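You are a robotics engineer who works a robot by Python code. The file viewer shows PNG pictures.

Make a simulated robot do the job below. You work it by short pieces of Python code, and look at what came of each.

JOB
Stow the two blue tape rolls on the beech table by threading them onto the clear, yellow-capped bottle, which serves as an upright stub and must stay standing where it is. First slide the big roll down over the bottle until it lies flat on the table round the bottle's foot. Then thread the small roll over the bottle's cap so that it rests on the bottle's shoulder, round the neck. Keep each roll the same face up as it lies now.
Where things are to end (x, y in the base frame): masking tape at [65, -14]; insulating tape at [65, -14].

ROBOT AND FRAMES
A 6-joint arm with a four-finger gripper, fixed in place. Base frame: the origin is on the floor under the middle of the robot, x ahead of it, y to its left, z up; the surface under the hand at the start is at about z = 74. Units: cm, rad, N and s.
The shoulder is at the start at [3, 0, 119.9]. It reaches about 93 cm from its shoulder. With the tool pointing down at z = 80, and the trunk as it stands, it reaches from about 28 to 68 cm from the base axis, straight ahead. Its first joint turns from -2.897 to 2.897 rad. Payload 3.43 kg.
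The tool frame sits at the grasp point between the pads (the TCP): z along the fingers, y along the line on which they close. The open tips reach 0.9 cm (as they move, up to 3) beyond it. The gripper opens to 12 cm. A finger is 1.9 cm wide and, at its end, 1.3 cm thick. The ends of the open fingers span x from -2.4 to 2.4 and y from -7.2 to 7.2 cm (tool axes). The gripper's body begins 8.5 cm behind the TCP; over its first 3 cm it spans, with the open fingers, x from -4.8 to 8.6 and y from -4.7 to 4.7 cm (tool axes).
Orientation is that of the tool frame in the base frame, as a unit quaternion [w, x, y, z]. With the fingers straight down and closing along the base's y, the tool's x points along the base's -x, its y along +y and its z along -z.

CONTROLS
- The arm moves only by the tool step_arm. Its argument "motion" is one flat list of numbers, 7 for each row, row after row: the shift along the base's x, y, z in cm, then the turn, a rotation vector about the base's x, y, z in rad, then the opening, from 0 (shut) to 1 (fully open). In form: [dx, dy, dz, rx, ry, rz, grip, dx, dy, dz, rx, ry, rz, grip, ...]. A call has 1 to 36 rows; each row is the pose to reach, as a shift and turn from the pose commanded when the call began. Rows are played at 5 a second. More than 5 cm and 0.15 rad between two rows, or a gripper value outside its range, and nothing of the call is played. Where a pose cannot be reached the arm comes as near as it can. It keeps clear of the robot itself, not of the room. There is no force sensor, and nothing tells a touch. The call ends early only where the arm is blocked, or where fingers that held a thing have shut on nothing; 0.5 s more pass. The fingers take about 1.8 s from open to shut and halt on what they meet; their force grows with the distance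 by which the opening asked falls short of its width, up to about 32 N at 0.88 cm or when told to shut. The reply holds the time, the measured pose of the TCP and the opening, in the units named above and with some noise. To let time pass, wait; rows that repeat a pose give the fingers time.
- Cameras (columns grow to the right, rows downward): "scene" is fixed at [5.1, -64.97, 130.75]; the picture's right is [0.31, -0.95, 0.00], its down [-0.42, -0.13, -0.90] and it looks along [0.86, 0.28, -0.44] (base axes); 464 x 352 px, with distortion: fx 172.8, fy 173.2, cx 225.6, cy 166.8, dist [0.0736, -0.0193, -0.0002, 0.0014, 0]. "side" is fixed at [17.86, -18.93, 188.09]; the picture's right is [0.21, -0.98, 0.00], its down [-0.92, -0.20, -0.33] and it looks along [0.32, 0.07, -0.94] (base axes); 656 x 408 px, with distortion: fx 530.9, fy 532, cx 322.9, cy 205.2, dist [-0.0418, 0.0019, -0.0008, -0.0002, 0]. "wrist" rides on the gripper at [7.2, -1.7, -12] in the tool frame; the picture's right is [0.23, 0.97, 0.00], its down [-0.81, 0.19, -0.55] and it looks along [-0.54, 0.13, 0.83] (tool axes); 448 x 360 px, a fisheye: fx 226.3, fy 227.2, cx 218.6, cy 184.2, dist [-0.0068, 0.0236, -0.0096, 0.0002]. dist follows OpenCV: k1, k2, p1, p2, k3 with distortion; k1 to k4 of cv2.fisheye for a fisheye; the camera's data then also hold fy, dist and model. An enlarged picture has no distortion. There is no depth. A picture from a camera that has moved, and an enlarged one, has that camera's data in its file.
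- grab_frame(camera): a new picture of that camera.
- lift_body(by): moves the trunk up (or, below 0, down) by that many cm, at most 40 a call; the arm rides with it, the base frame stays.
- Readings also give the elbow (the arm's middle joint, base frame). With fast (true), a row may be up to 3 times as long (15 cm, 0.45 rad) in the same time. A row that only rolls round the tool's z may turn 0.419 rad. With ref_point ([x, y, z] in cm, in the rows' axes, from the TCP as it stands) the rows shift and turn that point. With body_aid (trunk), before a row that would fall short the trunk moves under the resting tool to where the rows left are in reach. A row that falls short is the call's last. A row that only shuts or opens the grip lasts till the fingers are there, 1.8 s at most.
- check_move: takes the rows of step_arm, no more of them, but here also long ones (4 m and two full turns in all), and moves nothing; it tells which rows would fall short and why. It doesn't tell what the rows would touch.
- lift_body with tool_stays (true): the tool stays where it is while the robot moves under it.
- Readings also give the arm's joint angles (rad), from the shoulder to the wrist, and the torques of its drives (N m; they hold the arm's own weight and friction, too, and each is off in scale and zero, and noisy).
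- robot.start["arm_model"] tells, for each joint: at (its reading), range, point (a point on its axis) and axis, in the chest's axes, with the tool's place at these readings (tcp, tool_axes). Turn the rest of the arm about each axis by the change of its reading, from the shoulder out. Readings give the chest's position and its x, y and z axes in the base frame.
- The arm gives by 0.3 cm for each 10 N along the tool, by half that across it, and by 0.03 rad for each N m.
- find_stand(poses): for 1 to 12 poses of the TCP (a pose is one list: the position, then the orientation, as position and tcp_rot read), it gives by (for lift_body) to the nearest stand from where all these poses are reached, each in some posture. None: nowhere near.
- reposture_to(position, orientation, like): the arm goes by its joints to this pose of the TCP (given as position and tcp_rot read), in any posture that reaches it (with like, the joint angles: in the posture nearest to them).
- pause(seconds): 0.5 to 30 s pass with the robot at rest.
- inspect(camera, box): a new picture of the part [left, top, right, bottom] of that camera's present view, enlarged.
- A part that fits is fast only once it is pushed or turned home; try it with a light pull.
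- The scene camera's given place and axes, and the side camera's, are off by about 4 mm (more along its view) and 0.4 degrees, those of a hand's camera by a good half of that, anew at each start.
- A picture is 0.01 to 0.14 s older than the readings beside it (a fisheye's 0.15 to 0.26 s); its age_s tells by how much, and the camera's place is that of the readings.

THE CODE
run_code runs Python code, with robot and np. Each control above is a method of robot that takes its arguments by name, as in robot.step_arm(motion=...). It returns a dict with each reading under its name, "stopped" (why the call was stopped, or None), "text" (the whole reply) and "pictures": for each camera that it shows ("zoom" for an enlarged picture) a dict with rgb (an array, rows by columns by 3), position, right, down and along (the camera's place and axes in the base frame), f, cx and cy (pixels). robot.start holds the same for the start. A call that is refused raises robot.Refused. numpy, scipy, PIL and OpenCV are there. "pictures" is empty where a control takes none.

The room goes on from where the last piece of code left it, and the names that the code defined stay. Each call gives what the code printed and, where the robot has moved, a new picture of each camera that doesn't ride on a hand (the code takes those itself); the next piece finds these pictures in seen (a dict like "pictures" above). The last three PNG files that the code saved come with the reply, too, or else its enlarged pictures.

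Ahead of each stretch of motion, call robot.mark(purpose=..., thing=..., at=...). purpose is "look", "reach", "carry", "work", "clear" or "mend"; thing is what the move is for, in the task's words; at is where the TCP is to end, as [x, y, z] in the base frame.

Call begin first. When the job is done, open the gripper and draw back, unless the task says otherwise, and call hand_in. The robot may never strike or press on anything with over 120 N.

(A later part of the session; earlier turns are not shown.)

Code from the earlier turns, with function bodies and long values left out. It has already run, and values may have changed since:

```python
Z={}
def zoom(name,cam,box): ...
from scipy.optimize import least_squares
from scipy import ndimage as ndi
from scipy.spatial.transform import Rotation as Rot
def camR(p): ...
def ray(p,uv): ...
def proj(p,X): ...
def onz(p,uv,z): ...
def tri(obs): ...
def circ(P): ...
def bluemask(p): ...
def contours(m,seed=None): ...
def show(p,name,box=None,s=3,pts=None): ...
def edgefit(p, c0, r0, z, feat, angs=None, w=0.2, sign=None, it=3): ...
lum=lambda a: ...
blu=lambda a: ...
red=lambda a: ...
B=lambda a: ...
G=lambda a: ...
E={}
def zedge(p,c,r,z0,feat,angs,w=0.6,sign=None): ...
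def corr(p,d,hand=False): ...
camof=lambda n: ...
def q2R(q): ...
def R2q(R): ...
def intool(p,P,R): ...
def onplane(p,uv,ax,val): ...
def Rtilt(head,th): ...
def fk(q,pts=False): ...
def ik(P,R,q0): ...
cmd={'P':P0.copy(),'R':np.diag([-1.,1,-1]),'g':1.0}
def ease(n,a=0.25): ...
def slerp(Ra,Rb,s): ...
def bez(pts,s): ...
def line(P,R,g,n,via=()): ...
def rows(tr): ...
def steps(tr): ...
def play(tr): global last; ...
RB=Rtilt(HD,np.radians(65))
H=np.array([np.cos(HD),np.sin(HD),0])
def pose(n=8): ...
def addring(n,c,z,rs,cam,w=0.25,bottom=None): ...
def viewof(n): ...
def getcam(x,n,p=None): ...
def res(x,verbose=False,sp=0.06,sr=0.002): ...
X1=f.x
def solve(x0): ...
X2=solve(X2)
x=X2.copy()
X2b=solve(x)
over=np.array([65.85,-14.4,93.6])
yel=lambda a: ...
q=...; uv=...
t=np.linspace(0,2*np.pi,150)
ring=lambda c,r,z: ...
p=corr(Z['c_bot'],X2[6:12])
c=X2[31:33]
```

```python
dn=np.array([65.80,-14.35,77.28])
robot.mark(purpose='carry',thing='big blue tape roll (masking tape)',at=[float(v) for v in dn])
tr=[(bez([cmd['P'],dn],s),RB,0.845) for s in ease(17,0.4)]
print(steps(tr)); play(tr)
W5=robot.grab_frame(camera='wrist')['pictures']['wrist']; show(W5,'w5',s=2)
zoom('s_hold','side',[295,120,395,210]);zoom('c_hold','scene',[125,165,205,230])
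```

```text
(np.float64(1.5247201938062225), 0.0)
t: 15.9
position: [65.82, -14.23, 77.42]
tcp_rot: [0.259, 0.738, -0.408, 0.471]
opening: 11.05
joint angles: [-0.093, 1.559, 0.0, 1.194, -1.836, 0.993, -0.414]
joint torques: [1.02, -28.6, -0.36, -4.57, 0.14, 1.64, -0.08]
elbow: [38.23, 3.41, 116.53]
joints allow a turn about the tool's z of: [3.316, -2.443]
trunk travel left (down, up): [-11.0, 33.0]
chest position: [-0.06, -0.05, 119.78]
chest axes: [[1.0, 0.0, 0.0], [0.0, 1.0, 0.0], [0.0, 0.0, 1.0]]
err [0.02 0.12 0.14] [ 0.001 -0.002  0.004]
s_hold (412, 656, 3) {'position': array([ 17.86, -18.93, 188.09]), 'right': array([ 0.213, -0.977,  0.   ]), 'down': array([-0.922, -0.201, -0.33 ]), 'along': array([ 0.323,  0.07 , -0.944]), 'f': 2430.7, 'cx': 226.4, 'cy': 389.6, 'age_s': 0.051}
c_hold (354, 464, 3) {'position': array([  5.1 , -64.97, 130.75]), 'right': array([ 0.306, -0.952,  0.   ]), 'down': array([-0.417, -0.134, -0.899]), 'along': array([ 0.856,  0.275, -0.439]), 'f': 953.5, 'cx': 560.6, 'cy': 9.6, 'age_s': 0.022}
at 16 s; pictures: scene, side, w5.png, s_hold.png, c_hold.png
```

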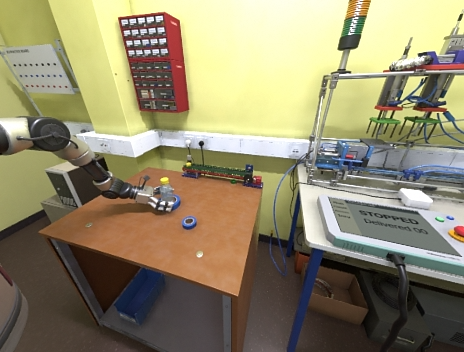

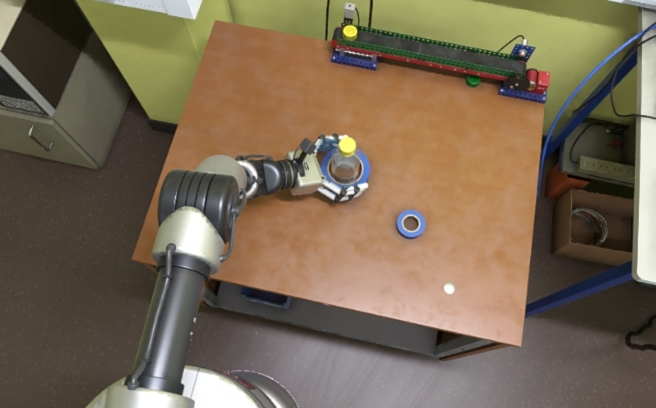

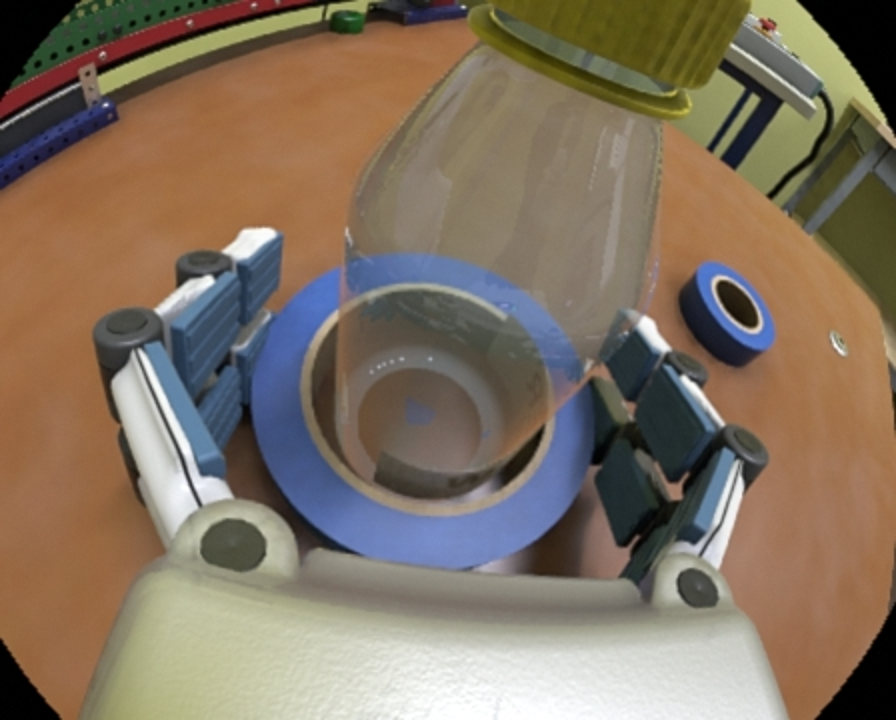

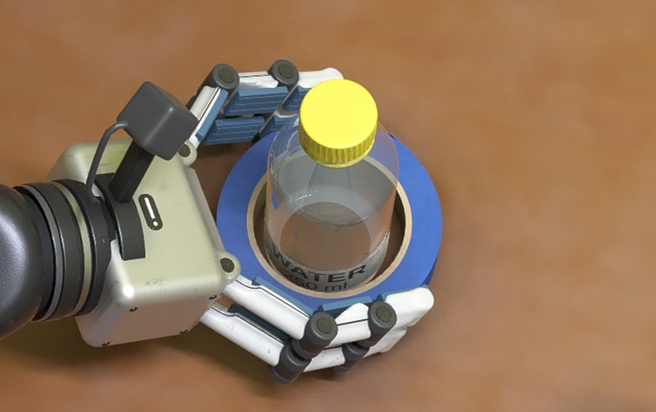

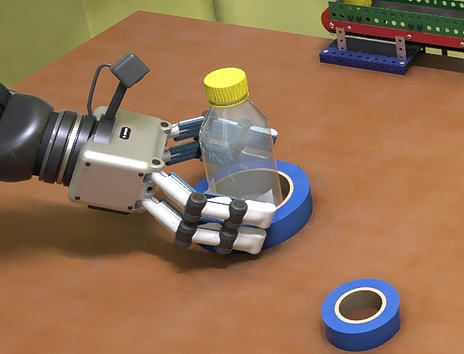

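```python
zoom('w5_small','wrist',[332,122,396,190])
addring('w5_small',X2[25:27],75.92,(1.73,2.05,3.12),X2[12:18],w=.2); del E['w5_small',2]
zoom('w5_neck','wrist',[225,0,385,110])
def ext(o): return 0.9+np.sqrt(25-(4.07-(12-o)/2)**2)-2.9
def handpts(g):
    o=12*g; e=ext(o); P=[]
    for sx in np.linspace(-2.5,2.5,5):
        for s in (-1,1):
            for z in np.linspace(e,e-7.5,8):
                for y in (o/2,o/2+(1.3 if z>e-2 else 2.2)): P.append((sx,s*y,z))
    for x in np.linspace(-4.8,4,5):
        for y in np.linspace(-4.7,4.7,5):
            for z in (-8.5,-12,-16,-20,-25): P.append((x,y,z))
    for x in (5,10):
        for y in (-4.2,-1.7,1):
            for z in (-10.5,-15): P.append((x,y,z))
    return np.array(P)
def clear(tr):
    out=[]
    for P,R,g in tr:
        X=handpts(g)@R.T+P; r=np.hypot(*(X[:,:2]-X2[31:33]).T)
        rb=np.interp(X[:,2],[84,87.3],[3.05,1.8])
        db=np.hypot(np.maximum(r-rb,0),np.maximum(X[:,2]-89.2,0)).min()
        dr=np.hypot(np.maximum(r-5.63,0),np.maximum(X[:,2]-76.6,0)).min()
        out.append((*P,g,db,dr,X[:,2].min()-74.05))
    return np.array(out)
HS=np.radians(-82); H2=np.array([np.cos(HS),np.sin(HS),0]); RS=Rtilt(HS,np.radians(30))
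Gs=np.array([56.07,-30.72,78.05])+0.3*H2; preS=Gs+[0,0,4]
st=cmd['P']+[0,0,-0.06]
sm=lambda s,a,b:(lambda u:u*u*(3-2*u))(np.clip((s-a)/(b-a),0,1))
cp=[st,st-13*H+[0,0,5],np.array([46,-8,88.]),preS+[-3,5,5],preS]
tr=[(bez(cp,s),slerp(RB,RS,sm(s,.25,1)),1-0.3*sm(s,.4,.9)) for s in ease(26,0.25)]
print(steps(tr)); print(clear(tr)); print(robot.check_move(motion=rows(tr))['text'])
q=np.array(last['joint angles'])
for P in [Gs,(65.4,-14,95),(65.4,-14,91)]: q,e=ik(np.array(P),RS,q); print(q,e)
```

```text
w5_small (448, 448, 3) {'position': array([63.16, -6.78, 88.87]), 'right': array([-0.772, -0.601,  0.205]), 'down': array([-0.61 ,  0.613, -0.501]), 'along': array([ 0.175, -0.512, -0.841]), 'f': 935.1, 'cx': -512.7, 'cy': 376.3, 'age_s': 0.191}
w5_small 0 [ 56.097 -30.211   1.697] 0.008
w5_small 1 [ 56.098 -30.211   2.005] 0.006
w5_small 2 [ 56.099 -30.206   3.051] 0.01
w5_neck (448, 448, 3) {'position': array([63.16, -6.78, 88.87]), 'right': array([-0.772, -0.601,  0.205]), 'down': array([-0.61 ,  0.613, -0.501]), 'along': array([ 0.175, -0.512, -0.841]), 'f': 361.0, 'cx': -10.7, 'cy': 537.6, 'age_s': 0.191}
(np.float64(2.117754400273269), 0.07365479719571989)
[[ 65.598 -14.034  77.366   1.      2.857   0.354   0.668]
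 [ 65.187 -13.438  77.655   1.      2.934   0.355   0.957]
 [ 64.55  -12.62   78.09    1.      2.828   0.357   1.392]
 [ 63.671 -11.663  78.671   1.      2.649   0.73    1.973]
 [ 62.538 -10.679  79.391   1.      2.621   1.175   2.693]
 [ 61.162  -9.801  80.24    1.      2.798   2.011   3.542]
 [ 59.605  -9.187  81.178   1.      3.123   3.059   4.48 ]
 [ 58.091  -8.972  82.079   1.      3.451   4.036   5.381]
 [ 56.693  -9.148  82.91    1.      3.945   4.869   6.202]
 [ 55.446  -9.688  83.656   1.      4.224   5.546   6.923]
 [ 54.381 -10.562  84.306   1.      4.047   5.987   7.541]
 [ 53.519 -11.736  84.848   0.992   3.672   6.261   8.02 ]
 [ 52.875 -13.171  85.272   0.969   3.414   6.414   8.331]
 [ 52.455 -14.827  85.57    0.935   3.506   6.503   8.491]
 [ 52.258 -16.658  85.737   0.894   3.732   6.537   8.516]
 [ 52.276 -18.616  85.766   0.85    3.937   6.552   8.42 ]
 [ 52.493 -20.648  85.655   0.805   4.373   6.667   8.212]
 [ 52.884 -22.699  85.402   0.765   5.323   6.999   7.897]
 [ 53.42  -24.709  85.006   0.731   6.314   7.576   7.475]
 [ 54.049 -26.583  84.479   0.709   7.241   8.315   6.956]
 [ 54.648 -28.087  83.909   0.7     7.131   8.823   6.417]
 [ 55.156 -29.215  83.358   0.7     7.004   9.216   5.9  ]
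 [ 55.555 -30.016  82.868   0.7     7.022   9.522   5.43 ]
 [ 55.841 -30.548  82.472   0.7     7.081   9.732   5.043]
 [ 56.023 -30.868  82.194   0.7     7.134   9.843   4.768]
 [ 56.112 -31.017  82.05    0.7     7.164   9.879   4.624]]
every row is in reach
[ 0.348  1.296  0.     1.315 -1.081  0.524 -1.102] 1.4210854715202004e-14
[ 0.028  1.066 -0.     1.167 -0.663  0.93  -1.326] 1.0231815394945443e-12
[ 0.028  1.142 -0.     1.144 -0.689  0.888 -1.284] 4.263256414560601e-14
at 16 s; pictures: scene, side, w5_small.png, w5_neck.png
```

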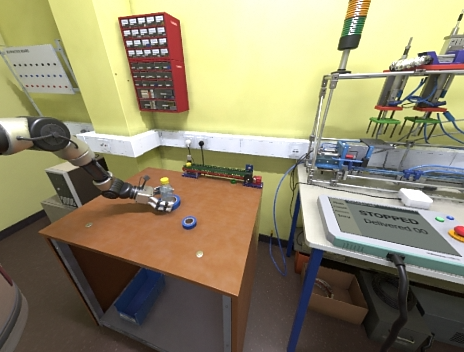

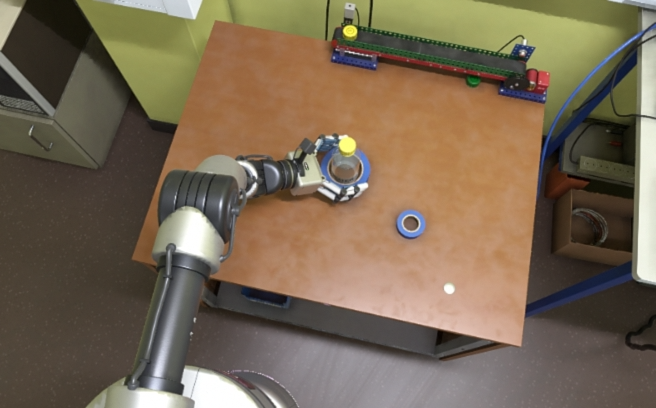

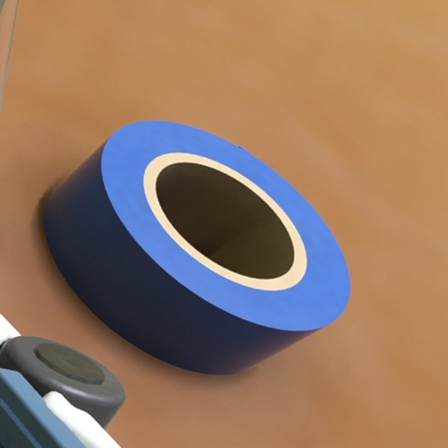

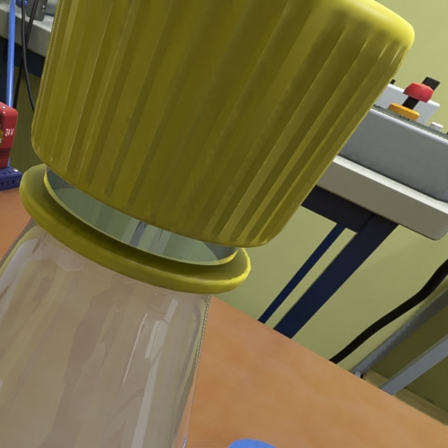

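```python
robot.mark(purpose='clear',thing='big blue tape roll (masking tape)',at=[float(v) for v in st])
play([(st,RB,1.0)])
if last['opening']>11.8:
    robot.mark(purpose='reach',thing='small blue tape roll (insulating tape)',at=[float(v) for v in Gs])
    play(tr)
W6=robot.grab_frame(camera='wrist')['pictures']['wrist']; show(W6,'w6',s=2)
zoom('c_hold','scene',[135,155,225,240])
```

```text
t: 16.4
position: [65.72, -14.31, 77.22]
tcp_rot: [0.259, 0.738, -0.408, 0.471]
opening: 12.02
joint angles: [-0.093, 1.56, 0.0, 1.196, -1.838, 0.993, -0.408]
joint torques: [0.46, -29.37, -0.3, -5.04, -0.38, 2.16, -0.13]
elbow: [38.0, 3.53, 116.39]
joints allow a turn about the tool's z of: [3.316, -2.443]
trunk travel left (down, up): [-11.0, 33.0]
chest position: [-0.06, -0.05, 119.78]
chest axes: [[1.0, 0.0, 0.0], [0.0, 1.0, 0.0], [0.0, 0.0, 1.0]]
err [-0.08  0.04  0.  ] [ 0.001 -0.002  0.004]
t: 21.9
position: [56.23, -30.95, 82.16]
tcp_rot: [0.17, 0.729, -0.634, 0.196]
opening: 8.53
joint angles: [0.347, 1.201, 0.0, 1.384, -1.045, 0.538, -1.145]
joint torques: [0.52, -28.92, -0.22, -6.18, -0.16, 0.79, -0.13]
elbow: [35.49, -11.73, 129.53]
joints allow a turn about the tool's z of: [4.189, -1.745]
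trunk travel left (down, up): [-11.0, 33.0]
chest position: [-0.06, -0.06, 119.78]
chest axes: [[1.0, 0.0, 0.0], [0.0, 1.0, 0.0001], [0.0, -0.0001, 1.0]]
err [0.118 0.067 0.11 ] [-0.001 -0.001 -0.   ]
c_hold (354, 464, 3) {'position': array([  5.1 , -64.97, 130.75]), 'right': array([ 0.306, -0.952,  0.   ]), 'down': array([-0.417, -0.134, -0.899]), 'along': array([ 0.856,  0.275, -0.439]), 'f': 730.1, 'cx': 421.6, 'cy': 49.5, 'age_s': 0.025}
at 22 s; pictures: scene, side, w6.png, c_hold.png
```

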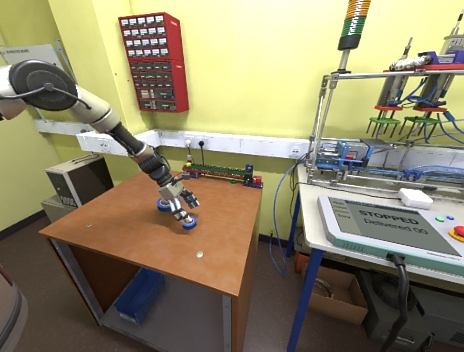

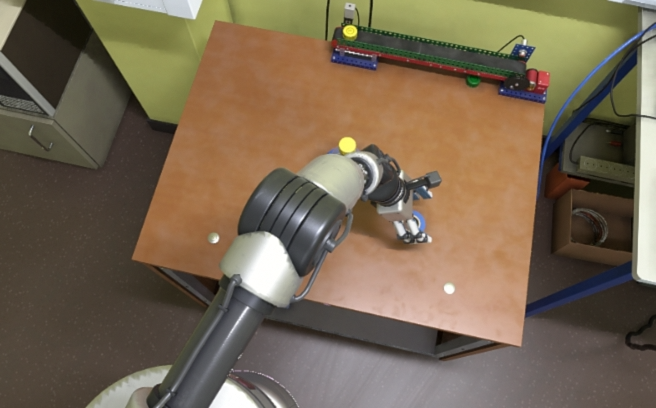

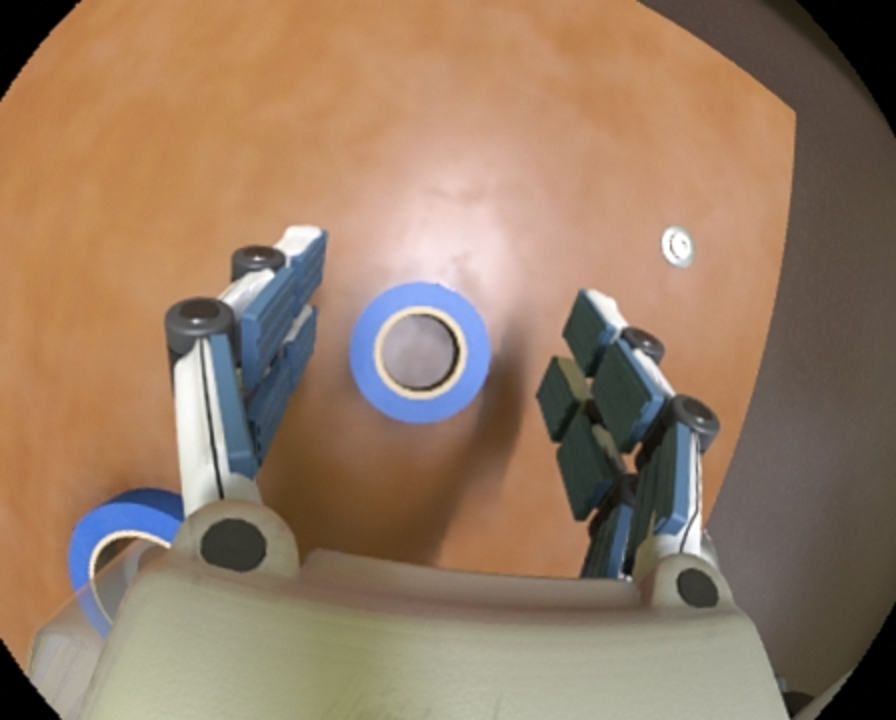

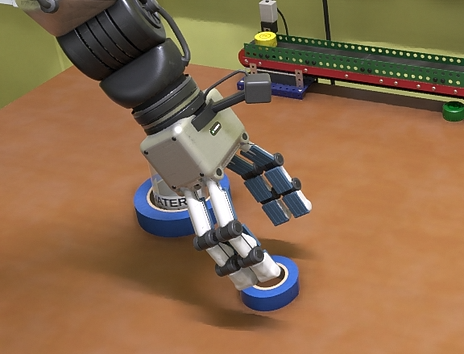

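```python
zoom('w6_small','wrist',[168,134,252,218])
addring('w6_small',X2[25:27],75.92,(1.73,2.05,3.12),X2[12:18],w=.2); del E['w6_small',0]
X3=solve(np.r_[X2,np.zeros(18)])
P6=np.array(last['position']);R6=q2R(last['tcp_rot'])
zoom('w6_fl','wrist',[110,105,200,205]); zoom('w6_fr','wrist',[245,135,335,235])
```

```text
w6_small (448, 448, 3) {'position': array([ 57.77, -30.9 ,  95.94]), 'right': array([-0.936, -0.333,  0.115]), 'down': array([-0.327,  0.943,  0.071]), 'along': array([-0.132,  0.029, -0.991]), 'f': 1170.6, 'cx': 270.9, 'cy': 268.5, 'age_s': 0.194}
w6_small 0 [ 56.027 -30.67    1.743] 0.003
w6_small 1 [ 56.024 -30.671   2.051] 0.001
w6_small 2 [ 56.024 -30.668   3.122] 0.002
64.85811703895769
[[ 0.173 -0.085 -0.348 -0.003 -0.001 -0.006]
 [-0.264  0.094 -0.161  0.006 -0.004  0.009]
 [ 0.036 -0.033  0.086 -0.002 -0.002 -0.   ]]
[ 74.057  46.252   0.328   2.504   3.814   4.127   5.631  56.046 -30.709   1.891   1.734   2.052   3.123  65.362 -13.729  89.215   1.737]
[0.108 0.084 0.048 0.015 0.007 0.006 0.009 0.086 0.062 0.014 0.005 0.003 0.006 0.075 0.054 0.109 0.006]
[[ 0.029  0.007 -0.052  0.002 -0.001 -0.001]
 [-0.024 -0.117  0.028 -0.003 -0.003  0.003]
 [-0.007  0.029  0.037  0.001  0.     0.   ]
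 [-0.     0.179  0.05  -0.005  0.    -0.001]
 [ 0.044 -0.007 -0.019  0.     0.001 -0.   ]
 [-0.01  -0.086 -0.052  0.003  0.002 -0.002]
 [-0.025 -0.01   0.012  0.    -0.001 -0.   ]]
w6_fl (448, 448, 3) {'position': array([ 57.77, -30.9 ,  95.94]), 'right': array([-0.936, -0.333,  0.115]), 'down': array([-0.327,  0.943,  0.071]), 'along': array([-0.132,  0.029, -0.991]), 'f': 903.9, 'cx': 507.6, 'cy': 357.6, 'age_s': 0.194}
w6_fr (448, 448, 3) {'position': array([ 57.77, -30.9 ,  95.94]), 'right': array([-0.936, -0.333,  0.115]), 'down': array([-0.327,  0.943,  0.071]), 'along': array([-0.132,  0.029, -0.991]), 'f': 909.1, 'cx': -91.2, 'cy': 220.2, 'age_s': 0.194}
at 22 s; pictures: w6_small.png, w6_fl.png, w6_fr.png
```

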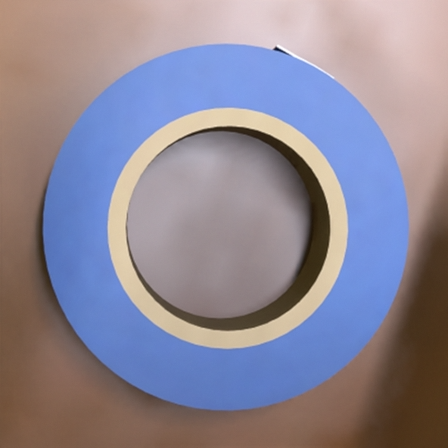

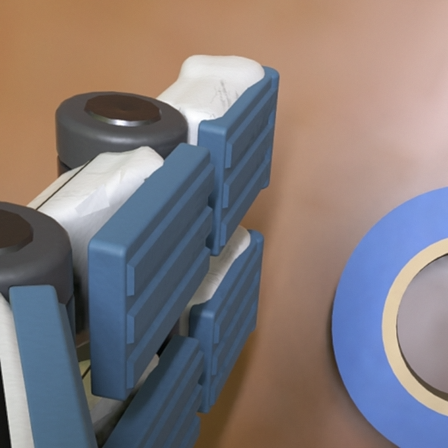

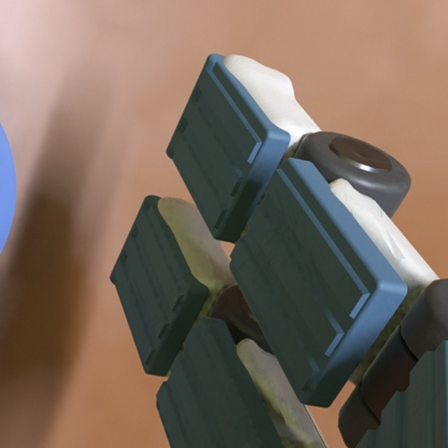

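```python
# mean wrist-camera mount in the tool frame
CT={'position':np.array([7.2,-1.7,-12.]),'right':np.array([0.230,0.973,-0.001]),'down':np.array([-0.811,0.191,-0.553]),'along':np.array([-0.538,0.129,0.833])}
def toolcam(p,x=None):
    q=dict(p); q.update(CT); return corr(q,(X3 if x is None else x)[12:18])
pl=toolcam(Z['w6_fl']);pr=toolcam(Z['w6_fr'])
L=[(279,72),(269,184),(263,235),(255,324)]; Rr=[(210,55),(166,152),(146,197),(109,279)]
for xx,a,b in zip([2.4,.5,-.5,-2.4],L,Rr): print(onplane(pl,a,0,xx),onplane(pr,b,0,xx))
pl=toolcam(Z['w0_fl']);pr=toolcam(Z['w0_fr'])
for xx,a,b in zip([2.4,.5,-.5,-2.4],[(351,96),(351,184),(350,222),(350,293)],[(138,55),(101,121),(84,155),(52,210)]): print(onplane(pl,a,0,xx),onplane(pr,b,0,xx))
print(ext(8.5),ext(6.1))
```

```text
[[ 2.4   -4.166  2.165]] [[2.4   4.603 2.166]]
[[ 0.5   -4.159  2.178]] [[0.5   4.6   2.175]]
[[-0.5   -4.19   2.244]] [[-0.5    4.63   2.233]]
[[-2.4   -4.196  2.317]] [[-2.4    4.598  2.163]]
[[ 2.4   -5.935  0.749]] [[2.4   6.289 0.643]]
[[ 0.5   -5.916  0.711]] [[0.5   6.414 0.848]]
[[-0.5   -5.971  0.822]] [[-0.5    6.431  0.801]]
[[-2.4   -5.945  0.757]] [[-2.4    6.438  0.862]]
2.4291759956000853 2.8729457210192693
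at 22 s; pictures: none, as the robot has not moved
```

```python
def fitring(p,uvs,rs,zs,x0):
    # pose of coaxial circles: centre of top face and its normal, in p's frame
    def r(x):
        n=Rot.from_rotvec(B0@x[3:5]).apply(n0); o=[]
        for uv,rr,dz in zip(uvs,rs,zs):
            c=x[:3]+dz*n; d=ray(p,uv); X=p['position']+d*(((c-p['position'])@n)/(d@n))[:,None]
            o.append(np.linalg.norm(X-c,axis=1)-rr)
        return np.concatenate(o)
    n0=np.array(x0[3:],float); B0=np.linalg.svd(n0[None])[2][1:].T
    f=least_squares(r,np.r_[x0[:3],0,0],loss='soft_l1',f_scale=0.005)
    return f.x[:3],Rot.from_rotvec(B0@f.x[3:5]).apply(n0),np.median(np.abs(f.fun))
def basecam(p,P,R):
    q=toolcam(p); q['position']=P+R@q['position']
    for k in ['right','down','along']: q[k]=R@q[k]
    return q
p=basecam(Z['w6_small'],cmd['P'],cmd['R'])
c,n,e=fitring(p,[E['w6_small',1],E['w6_small',2]],[2.052,3.123],[0,0],[56,-30.7,75.9,0,0,1]); print(c,n,e)
Gs=np.r_[c[:2],78.0]+0.33*H2-0.2*RS[:,1]; print(Gs)
robot.mark(purpose='reach',thing='small blue tape roll (insulating tape)',at=[float(v) for v in Gs])
play(line(Gs,RS,0.62,6)+[(Gs,RS,0.44)])
W7=robot.grab_frame(camera='wrist')['pictures']['wrist']; show(W7,'w7',s=2)
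zoom('c_hold','scene',[160,195,220,240]); zoom('w7_hold','wrist',[160,124,268,232])
```

```text
[ 56.032 -30.778  76.073] [ 0.002 -0.006  1.   ] 0.0005845831812112401
[ 56.276 -31.077  78.   ]
t: 24.4
position: [56.37, -31.09, 78.03]
tcp_rot: [0.171, 0.728, -0.634, 0.195]
opening: 6.18
joint angles: [0.349, 1.304, 0.0, 1.302, -1.077, 0.529, -1.107]
joint torques: [0.12, -29.77, -0.42, -5.47, -0.28, 0.78, -0.05]
elbow: [36.18, -12.07, 125.58]
joints allow a turn about the tool's z of: [4.014, -1.92]
trunk travel left (down, up): [-11.0, 33.0]
chest position: [-0.06, -0.05, 119.78]
chest axes: [[1.0, 0.0, 0.0], [0.0, 1.0, 0.0], [0.0, 0.0, 1.0]]
err [ 0.094 -0.013  0.03 ] [-0.002  0.002 -0.002]
c_hold (354, 464, 3) {'position': array([  5.1 , -64.97, 130.75]), 'right': array([ 0.306, -0.952,  0.   ]), 'down': array([-0.417, -0.134, -0.899]), 'along': array([ 0.856,  0.275, -0.439]), 'f': 1350.7, 'cx': 507.6, 'cy': -213.8, 'age_s': 0.02}
w7_hold (448, 448, 3) {'position': array([ 57.99, -31.03,  91.96]), 'right': array([-0.936, -0.332,  0.114]), 'down': array([-0.326,  0.943,  0.07 ]), 'along': array([-0.131,  0.028, -0.991]), 'f': 897.7, 'cx': 243.5, 'cy': 250.4, 'age_s': 0.188}
at 24 s; pictures: scene, side, w7.png, c_hold.png, w7_hold.png
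```

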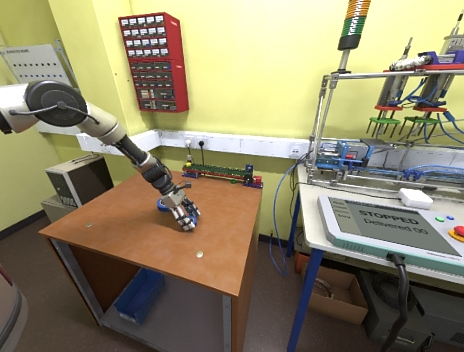

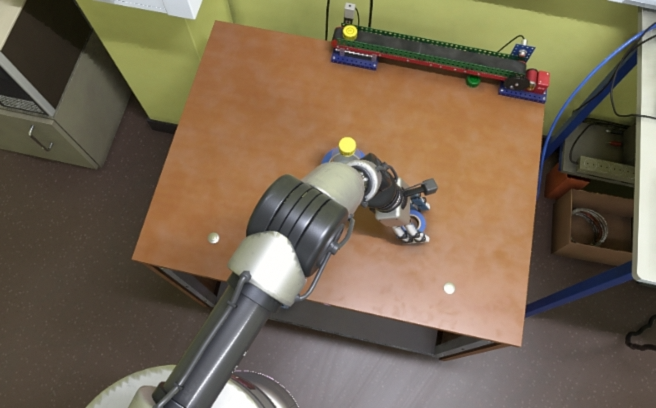

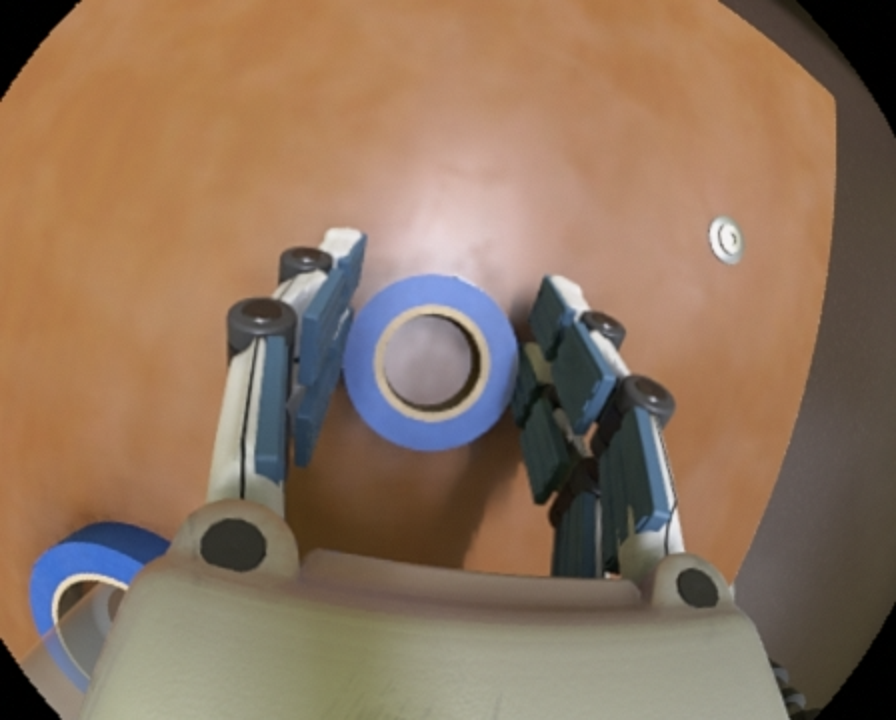

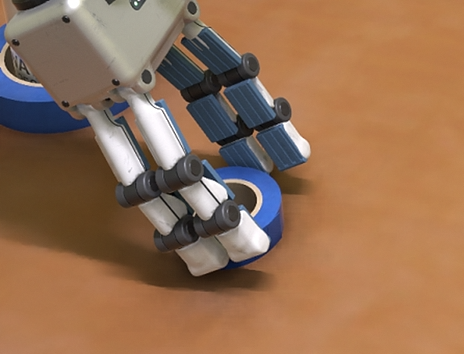

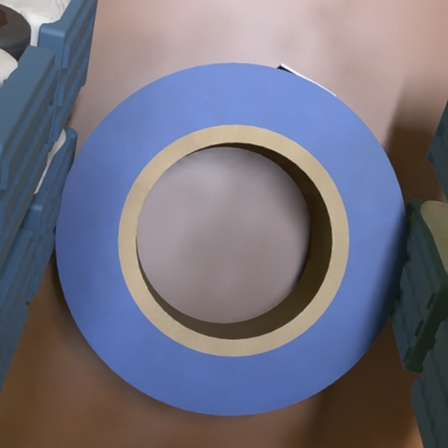

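```python
def edges3(p,c,n,r,feat,sign,w=0.12,angs=None):
    a=feat(p['rgb'].astype(float)); n=np.array(n,float)
    e1=p['right']-n*(n@p['right']); e1/=np.linalg.norm(e1); e2=np.cross(e1,n)   # e2 ~ picture's down
    if angs is None: angs=np.linspace(0,2*np.pi,180,endpoint=False)
    rs=np.linspace(r-w,r+w,121); out=[]
    for t in angs:
        X=c+rs[:,None]*(np.cos(t)*e1+np.sin(t)*e2); uv=proj(p,X)
        v=ndi.map_coordinates(a,[uv[:,1],uv[:,0]],order=1,mode='nearest')
        px=np.linalg.norm(uv[-1]-uv[0])/120
        g=ndi.gaussian_filter1d(v,0.7/px,order=1,mode='nearest')*sign
        out.append(uv[np.argmax(g)])
    return np.array(out)
def held(p,c0,n0):
    c,n=np.array(c0,float),np.array(n0,float)
    for w in (0.28,0.12):
        u1=edges3(p,c,n,2.052,red,-1,w); u2=edges3(p,c,n,3.123,blu,-1,w)
        c,n,e=fitring(p,[u1,u2],[2.052,3.123],[0,0],[*c,*n])
    return c,n,e,u1,u2
p=toolcam(Z['w7_hold']); nT=RS.T@[0,0,1.]
c7,n7,e,u1,u2=held(p,RS.T@(np.array([56.03,-30.78,75.95])-Gs),nT); print(c7,n7,nT,e,RS@c7,RS@n7)
def radii(p,uv,c,n):
    d=ray(p,uv); X=p['position']+d*(((c-p['position'])@n)/(d@n))[:,None]
    e1=p['right']-n*(n@p['right']); e1/=np.linalg.norm(e1); e2=np.cross(e1,n)
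    return circ(np.c_[(X-c)@e1,(X-c)@e2])
u0=edges3(p,c7,n7,1.74,lum,1,angs=np.radians(np.linspace(-100,140,100))); print(radii(p,u0,c7,n7))
u3=edges3(p,c7-1.89*n7,n7,1.74,B,-1,angs=np.radians(np.linspace(-100,140,100))); print(radii(p,u3,c7-1.89*n7,n7))
show(Z['w7_hold'],'a',s=2,pts=[(u,(255,0,0)) for u in (u0,u1,u2,u3)])
CAP=np.array([65.36,-13.73,89.25])
hov=CAP+[0,0,1.89+0.9]-RS@c7-[0.08,0,0]; print(hov)
cp=[Gs,Gs+[0,0,13],hov+[-5,-9,3.5],hov+[-0.5,-1,2.0],hov]
tr=[(bez(cp,s),RS,0.44) for s in ease(18,0.35)]
print(steps(tr)); cl=clear(tr)
rc=np.array([P+RS@c7 for P,_,_ in tr]); print(np.c_[cl[:,[0,1,2,4]],np.hypot(*(rc[:,:2]-CAP[:2]).T),rc[:,2]-1.89-CAP[2]])
```

```text
[-1.285  0.178  1.37 ] [ 0.505  0.002 -0.863] [ 0.5    0.    -0.866] 0.0018207486482868518 [-0.236  0.399 -1.829] [-0.001 -0.006  1.   ]
(array([0.   , 0.001, 1.742]), 0.002)
(array([-0.022, -0.012,  1.742]), 0.024)
[ 65.516 -14.129  93.869]
(np.float64(2.949723192226315), 0.0)
[[ 56.279 -31.07   78.625   5.968  19.334 -14.344]
 [ 56.308 -31.016  79.837   6.21   19.272 -13.132]
 [ 56.404 -30.838  81.565   6.794  19.071 -11.404]
 [ 56.62  -30.435  83.702   6.815  18.613  -9.266]
 [ 57.018 -29.695  86.105   6.963  17.773  -6.864]
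 [ 57.655 -28.515  88.595   6.922  16.433  -4.374]
 [ 58.536 -26.889  90.892   7.544  14.583  -2.076]
 [ 59.547 -25.03   92.682   6.998  12.467  -0.287]
 [ 60.628 -23.05   93.972   5.804  10.211   1.004]
 [ 61.725 -21.049  94.8     4.612   7.929   1.831]
 [ 62.782 -19.125  95.211   3.329   5.734   2.242]
 [ 63.738 -17.388  95.26    2.431   3.752   2.291]
 [ 64.465 -16.068  95.055   2.061   2.245   2.086]
 [ 64.953 -15.178  94.742   1.763   1.23    1.774]
 [ 65.251 -14.63   94.423   1.527   0.609   1.454]
 [ 65.413 -14.329  94.154   1.382   0.271   1.185]
 [ 65.488 -14.184  93.965   1.273   0.121   0.997]
 [ 65.516 -14.129  93.869   1.181   0.08    0.9  ]]
at 24 s; pictures: a.png
```

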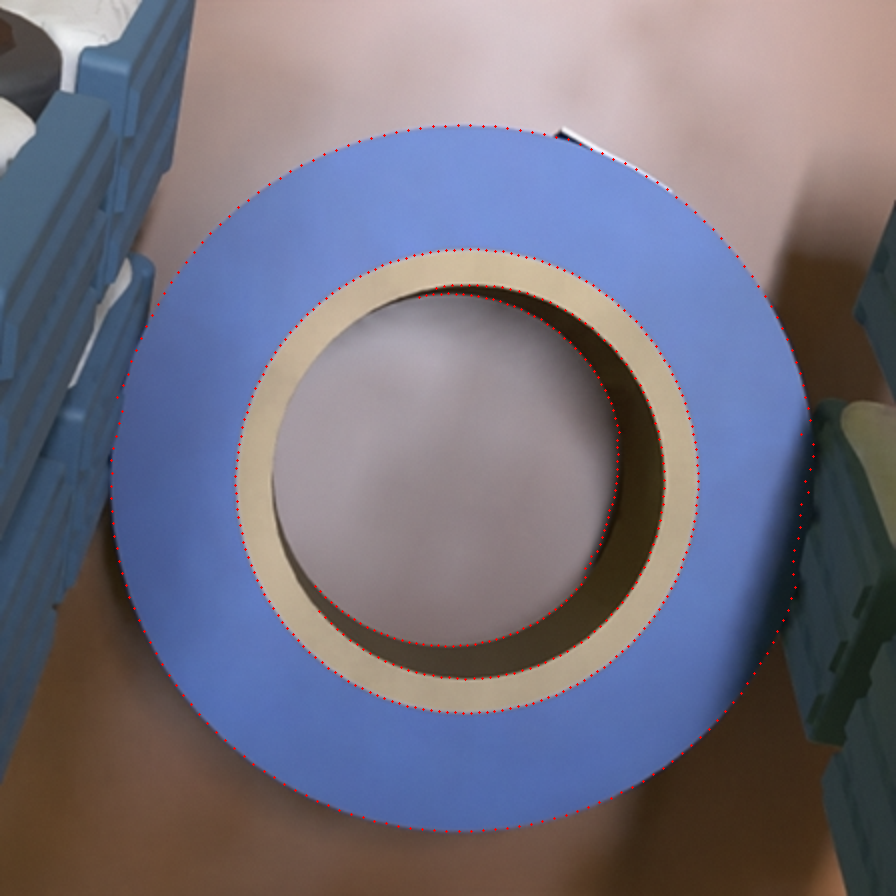

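```python
robot.mark(purpose='carry',thing='small blue tape roll (insulating tape)',at=[float(hov[0]),float(hov[1]),90.8])
play(tr)
W8=robot.grab_frame(camera='wrist')['pictures']['wrist']; show(W8,'w8',s=2)
zoom('c8','scene',[135,152,195,212]); zoom('w8_hold','wrist',[160,124,268,232])
```

```text
t: 28.3
position: [65.61, -14.11, 93.85]
tcp_rot: [0.171, 0.728, -0.634, 0.195]
opening: 6.18
joint angles: [0.03, 1.093, 0.0, 1.154, -0.672, 0.92, -1.314]
joint torques: [0.31, -30.79, -0.29, -7.42, -0.68, 0.45, -0.09]
elbow: [36.23, -1.06, 132.92]
joints allow a turn about the tool's z of: [4.189, -1.571]
trunk travel left (down, up): [-11.0, 33.0]
chest position: [-0.05, -0.05, 119.78]
chest axes: [[1.0, 0.0, -0.0001], [0.0, 1.0, 0.0], [0.0001, 0.0, 1.0]]
err [ 0.094  0.019 -0.019] [-0.002  0.002 -0.002]
c8 (354, 464, 3) {'position': array([  5.1 , -64.97, 130.75]), 'right': array([ 0.306, -0.952,  0.   ]), 'down': array([-0.417, -0.134, -0.899]), 'along': array([ 0.856,  0.275, -0.439]), 'f': 1029.0, 'cx': 588.0, 'cy': 87.5, 'age_s': 0.028}
w8_hold (448, 448, 3) {'position': array([ 67.19, -14.06, 107.71]), 'right': array([-0.936, -0.331,  0.117]), 'down': array([-0.325,  0.943,  0.07 ]), 'along': array([-0.133,  0.028, -0.991]), 'f': 897.7, 'cx': 243.5, 'cy': 250.4, 'age_s': 0.197}
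at 28 s; pictures: scene, side, w8.png, c8.png, w8_hold.png
```

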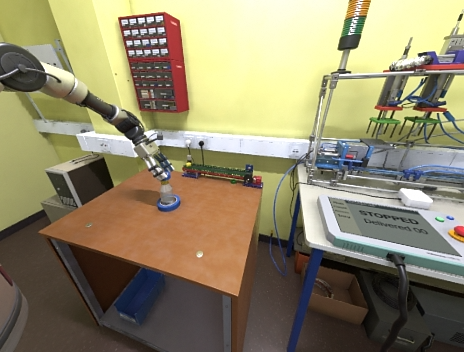

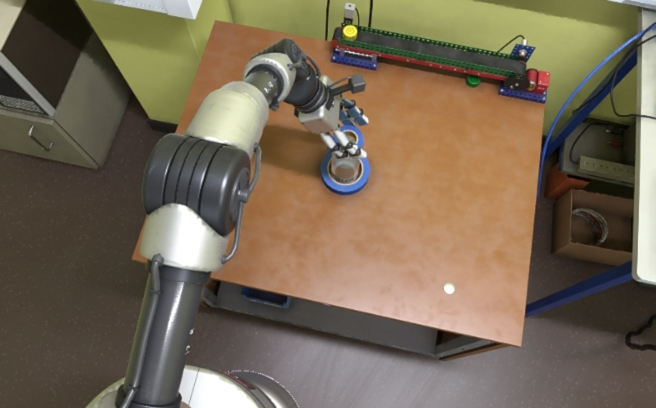

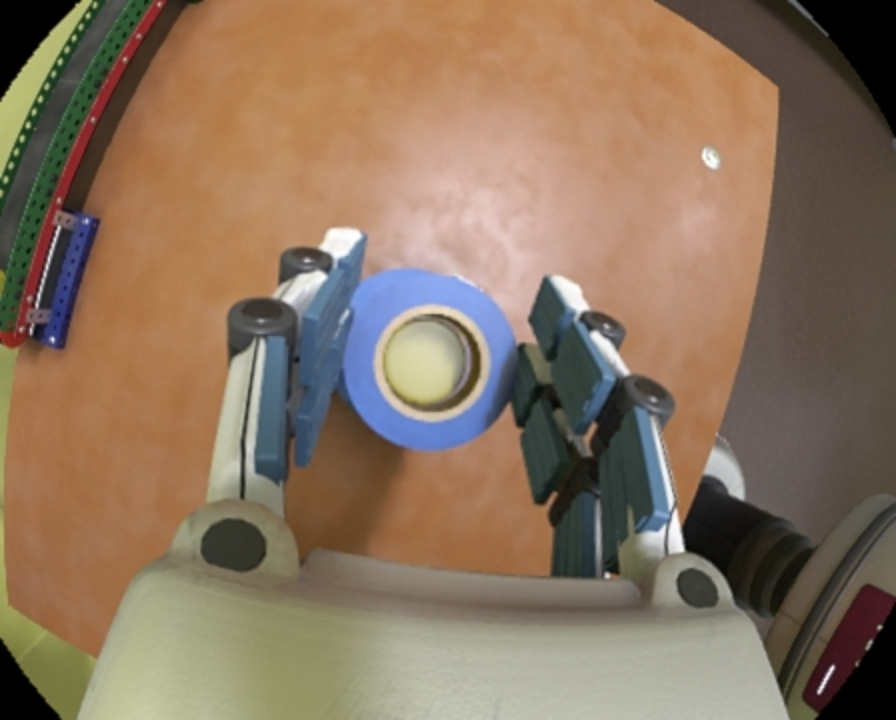

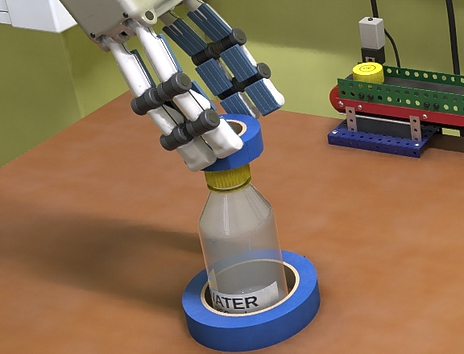

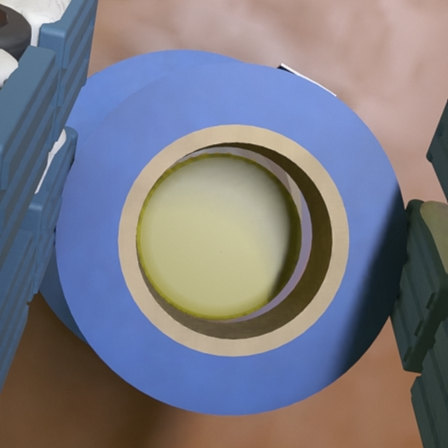

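```python
def zavg(name,cam,box,n=4):
    ims=[];pos=[]
    for i in range(n):
        p=robot.inspect(camera=cam,box=box)['pictures']['zoom']; ims.append(p['rgb'].astype(float)); pos.append(p['position'])
    p=dict(p); p['rgb']=np.mean(ims,0).round().astype(np.uint8); p['position']=np.mean(pos,0); Z[name]=p; return p
HB=[183,148,249,214]
zavg('w8_hole','wrist',HB); print(Z['w8_hole']['f'],Z['w8_hole']['position'])
p=toolcam(Z['w8_hole'])
u1=edges3(p,c7,n7,2.052,red,-1); print(radii(p,u1,c7,n7))
u3=edges3(p,c7-1.89*n7,n7,1.74,B,-1,w=.06,angs=np.radians(np.linspace(-100,90,100))); print(radii(p,u3,c7-1.89*n7,n7))
show(p,'a',s=2.2)
show(p,'b',s=2.2,pts=[(u,(255,0,0)) for u in (u1,u3)])
```

```text
1510.6 [ 67.19 -14.06 107.71]
(array([ 0.002, -0.001,  2.051]), 0.002)
(array([ 0.008, -0.005,  1.741]), 0.002)
at 28 s; pictures: a.png, b.png
```

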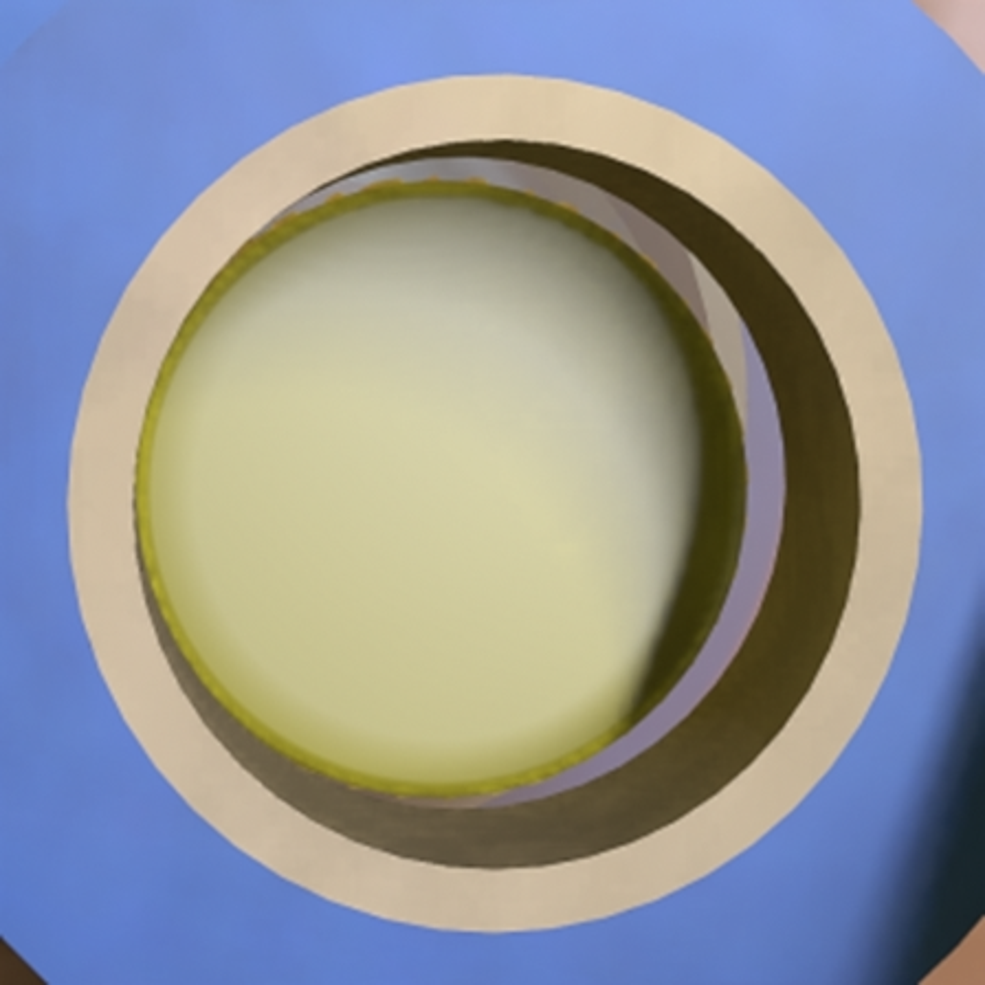

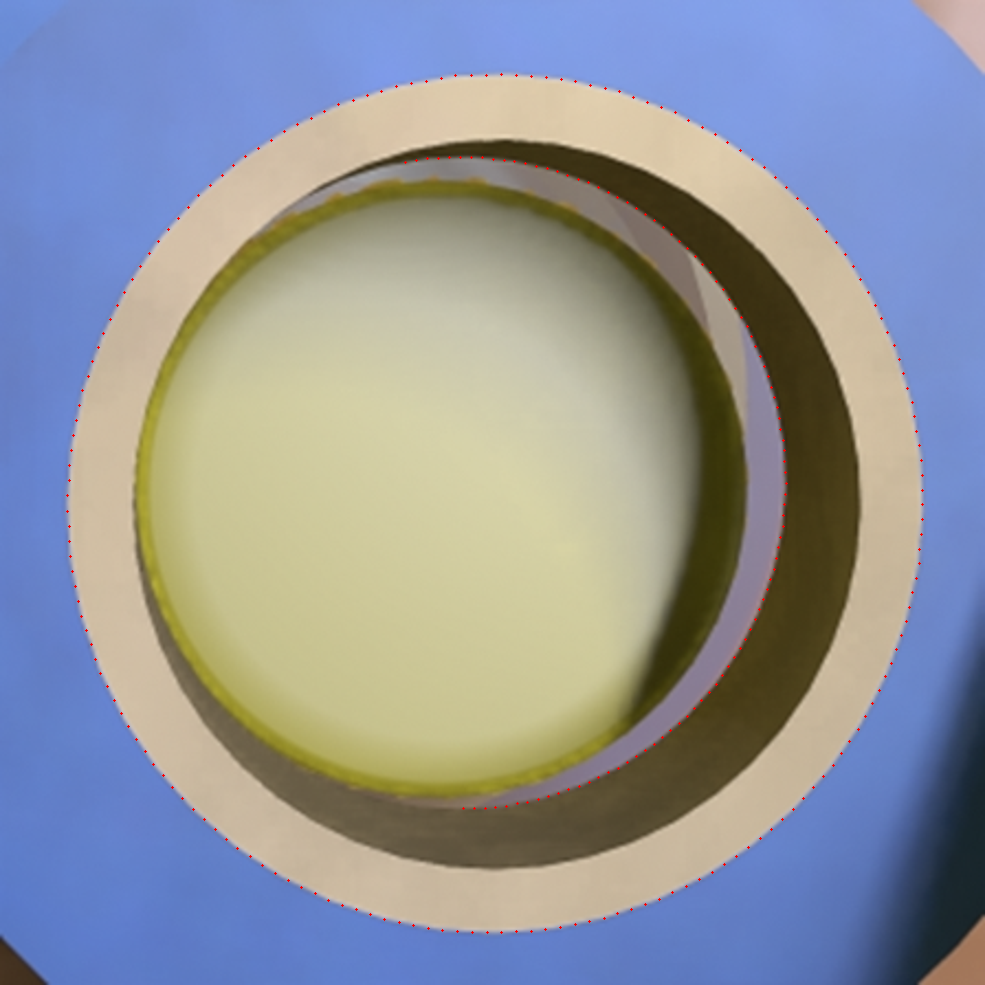

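```python
e1=p['right']-n7*(n7@p['right']); e1/=np.linalg.norm(e1); e2=np.cross(e1,n7); print(RS@e1,RS@e2)
ybl=lambda a:(a[...,1]-a[...,2])/(a.sum(2)+30)
def capfit(p,gap,angs=None,w=.12,off=(0,0)):
    c=c7-(1.89+gap)*n7
    if angs is None: angs=np.radians(np.linspace(-120,100,150))
    u=edges3(p,c+off[0]*e1+off[1]*e2,n7,1.73,ybl,-1,w=w,angs=angs); return radii(p,u,c,n7),u
for gap in [0.7,0.8,0.9,1.0,1.1]:
    (q,s),u=capfit(p,gap); print(gap,q,s,RS@(q[0]*e1+q[1]*e2))
show(p,'b',s=2.2,pts=[(u,(255,0,0))])
zavg('c8b','scene',[147,163,183,193]); pc=corr(Z['c8b'],X3[6:12])
show(pc,'a',s=2.2,pts=[(proj(pc,ring(X3[31:33],r,z)),(255,0,0)) for r,z in [(1.78,87.78),(3.123,90.0),(3.123,91.89)]])
```

```text
[-0.943 -0.334 -0.003] [-0.334  0.943  0.006]
0.7 [-0.053  0.065  1.713] 0.005 [0.028 0.079 0.001]
0.8 [-0.044  0.071  1.723] 0.005 [0.018 0.082 0.001]
0.9 [-0.035  0.076  1.732] 0.005 [0.008 0.083 0.001]
1.0 [-0.026  0.082  1.742] 0.005 [-0.003  0.086  0.001]
1.1 [-0.016  0.087  1.75 ] 0.005 [-0.014  0.087  0.001]
at 28 s; pictures: b.png, a.png
```

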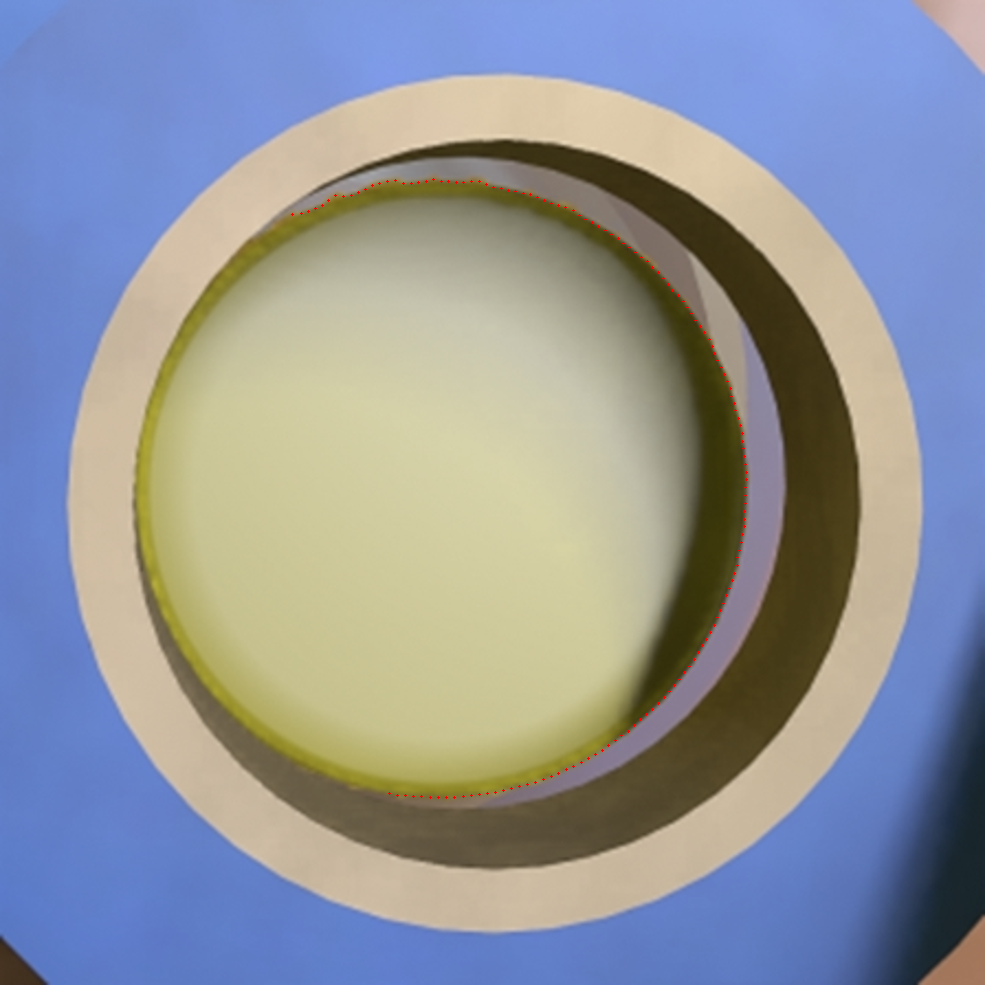

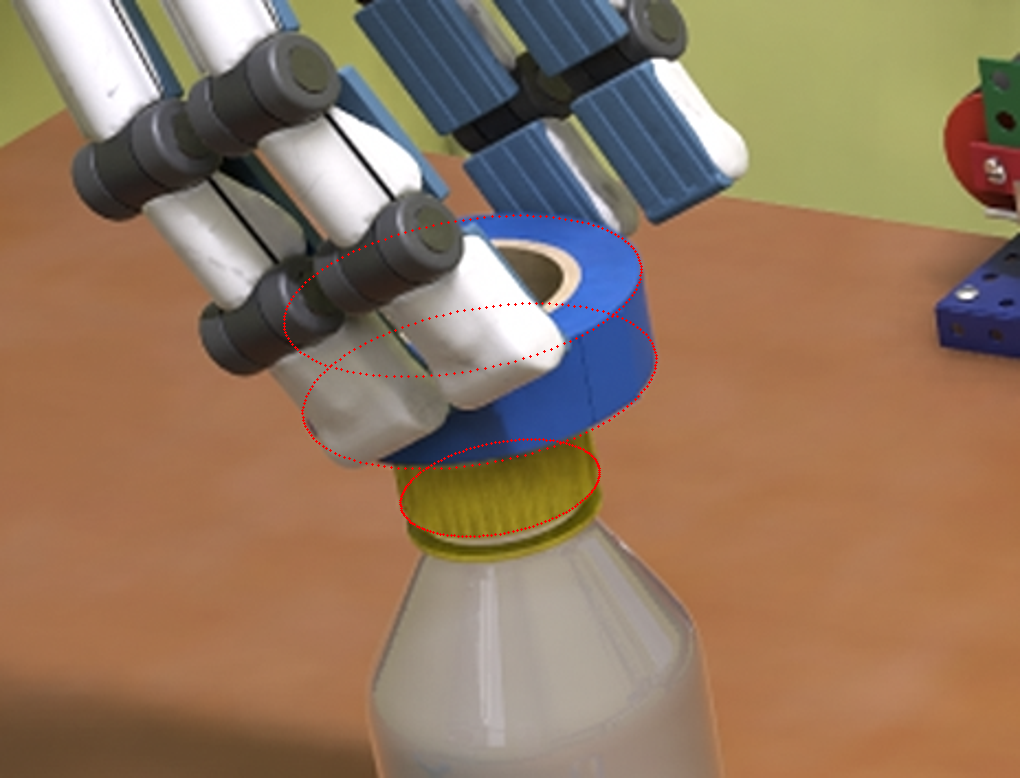

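```python
play(line(cmd['P']+[0.012,0.083,-0.62],RS,0.44,3))
def look(gaps,name='a',angs=None,w=.1):
    zavg('hole','wrist',HB,3); p=toolcam(Z['hole']); print(Z['hole']['position'])
    print('roll',radii(p,edges3(p,c7,n7,2.052,red,-1),c7,n7))
    for gap in gaps:
        (q,s),u=capfit(p,gap,angs,w); print(gap,q,s,RS@(q[0]*e1+q[1]*e2))
    show(p,name,s=2.2); return p
p9=look([0.1,0.2,0.3])
zavg('c9','scene',[147,163,183,193]); show(Z['c9'],'b',s=2.2)
```

```text
t: 29.3
position: [65.63, -14.11, 93.28]
tcp_rot: [0.171, 0.728, -0.634, 0.195]
opening: 6.18
joint angles: [0.028, 1.105, 0.0, 1.148, -0.675, 0.913, -1.309]
joint torques: [0.77, -30.68, -0.33, -7.35, -0.67, 0.44, -0.08]
elbow: [36.11, -0.81, 132.33]
joints allow a turn about the tool's z of: [4.189, -1.571]
trunk travel left (down, up): [-11.0, 33.0]
chest position: [-0.06, -0.06, 119.78]
chest axes: [[1.0, 0.0, 0.0], [0.0, 1.0, 0.0001], [0.0, -0.0001, 1.0]]
err [ 0.102 -0.064  0.031] [-0.002  0.002 -0.002]
[ 67.26 -14.09 107.21]
roll (array([ 0.002, -0.001,  2.051]), 0.002)
0.1 [ 0.044 -0.06   1.719] 0.022 [-0.021 -0.071 -0.   ]
0.2 [ 0.056 -0.055  1.726] 0.022 [-0.034 -0.071 -0.001]
0.3 [ 0.068 -0.049  1.733] 0.025 [-0.048 -0.069 -0.001]
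at 29 s; pictures: scene, side, a.png, b.png
```

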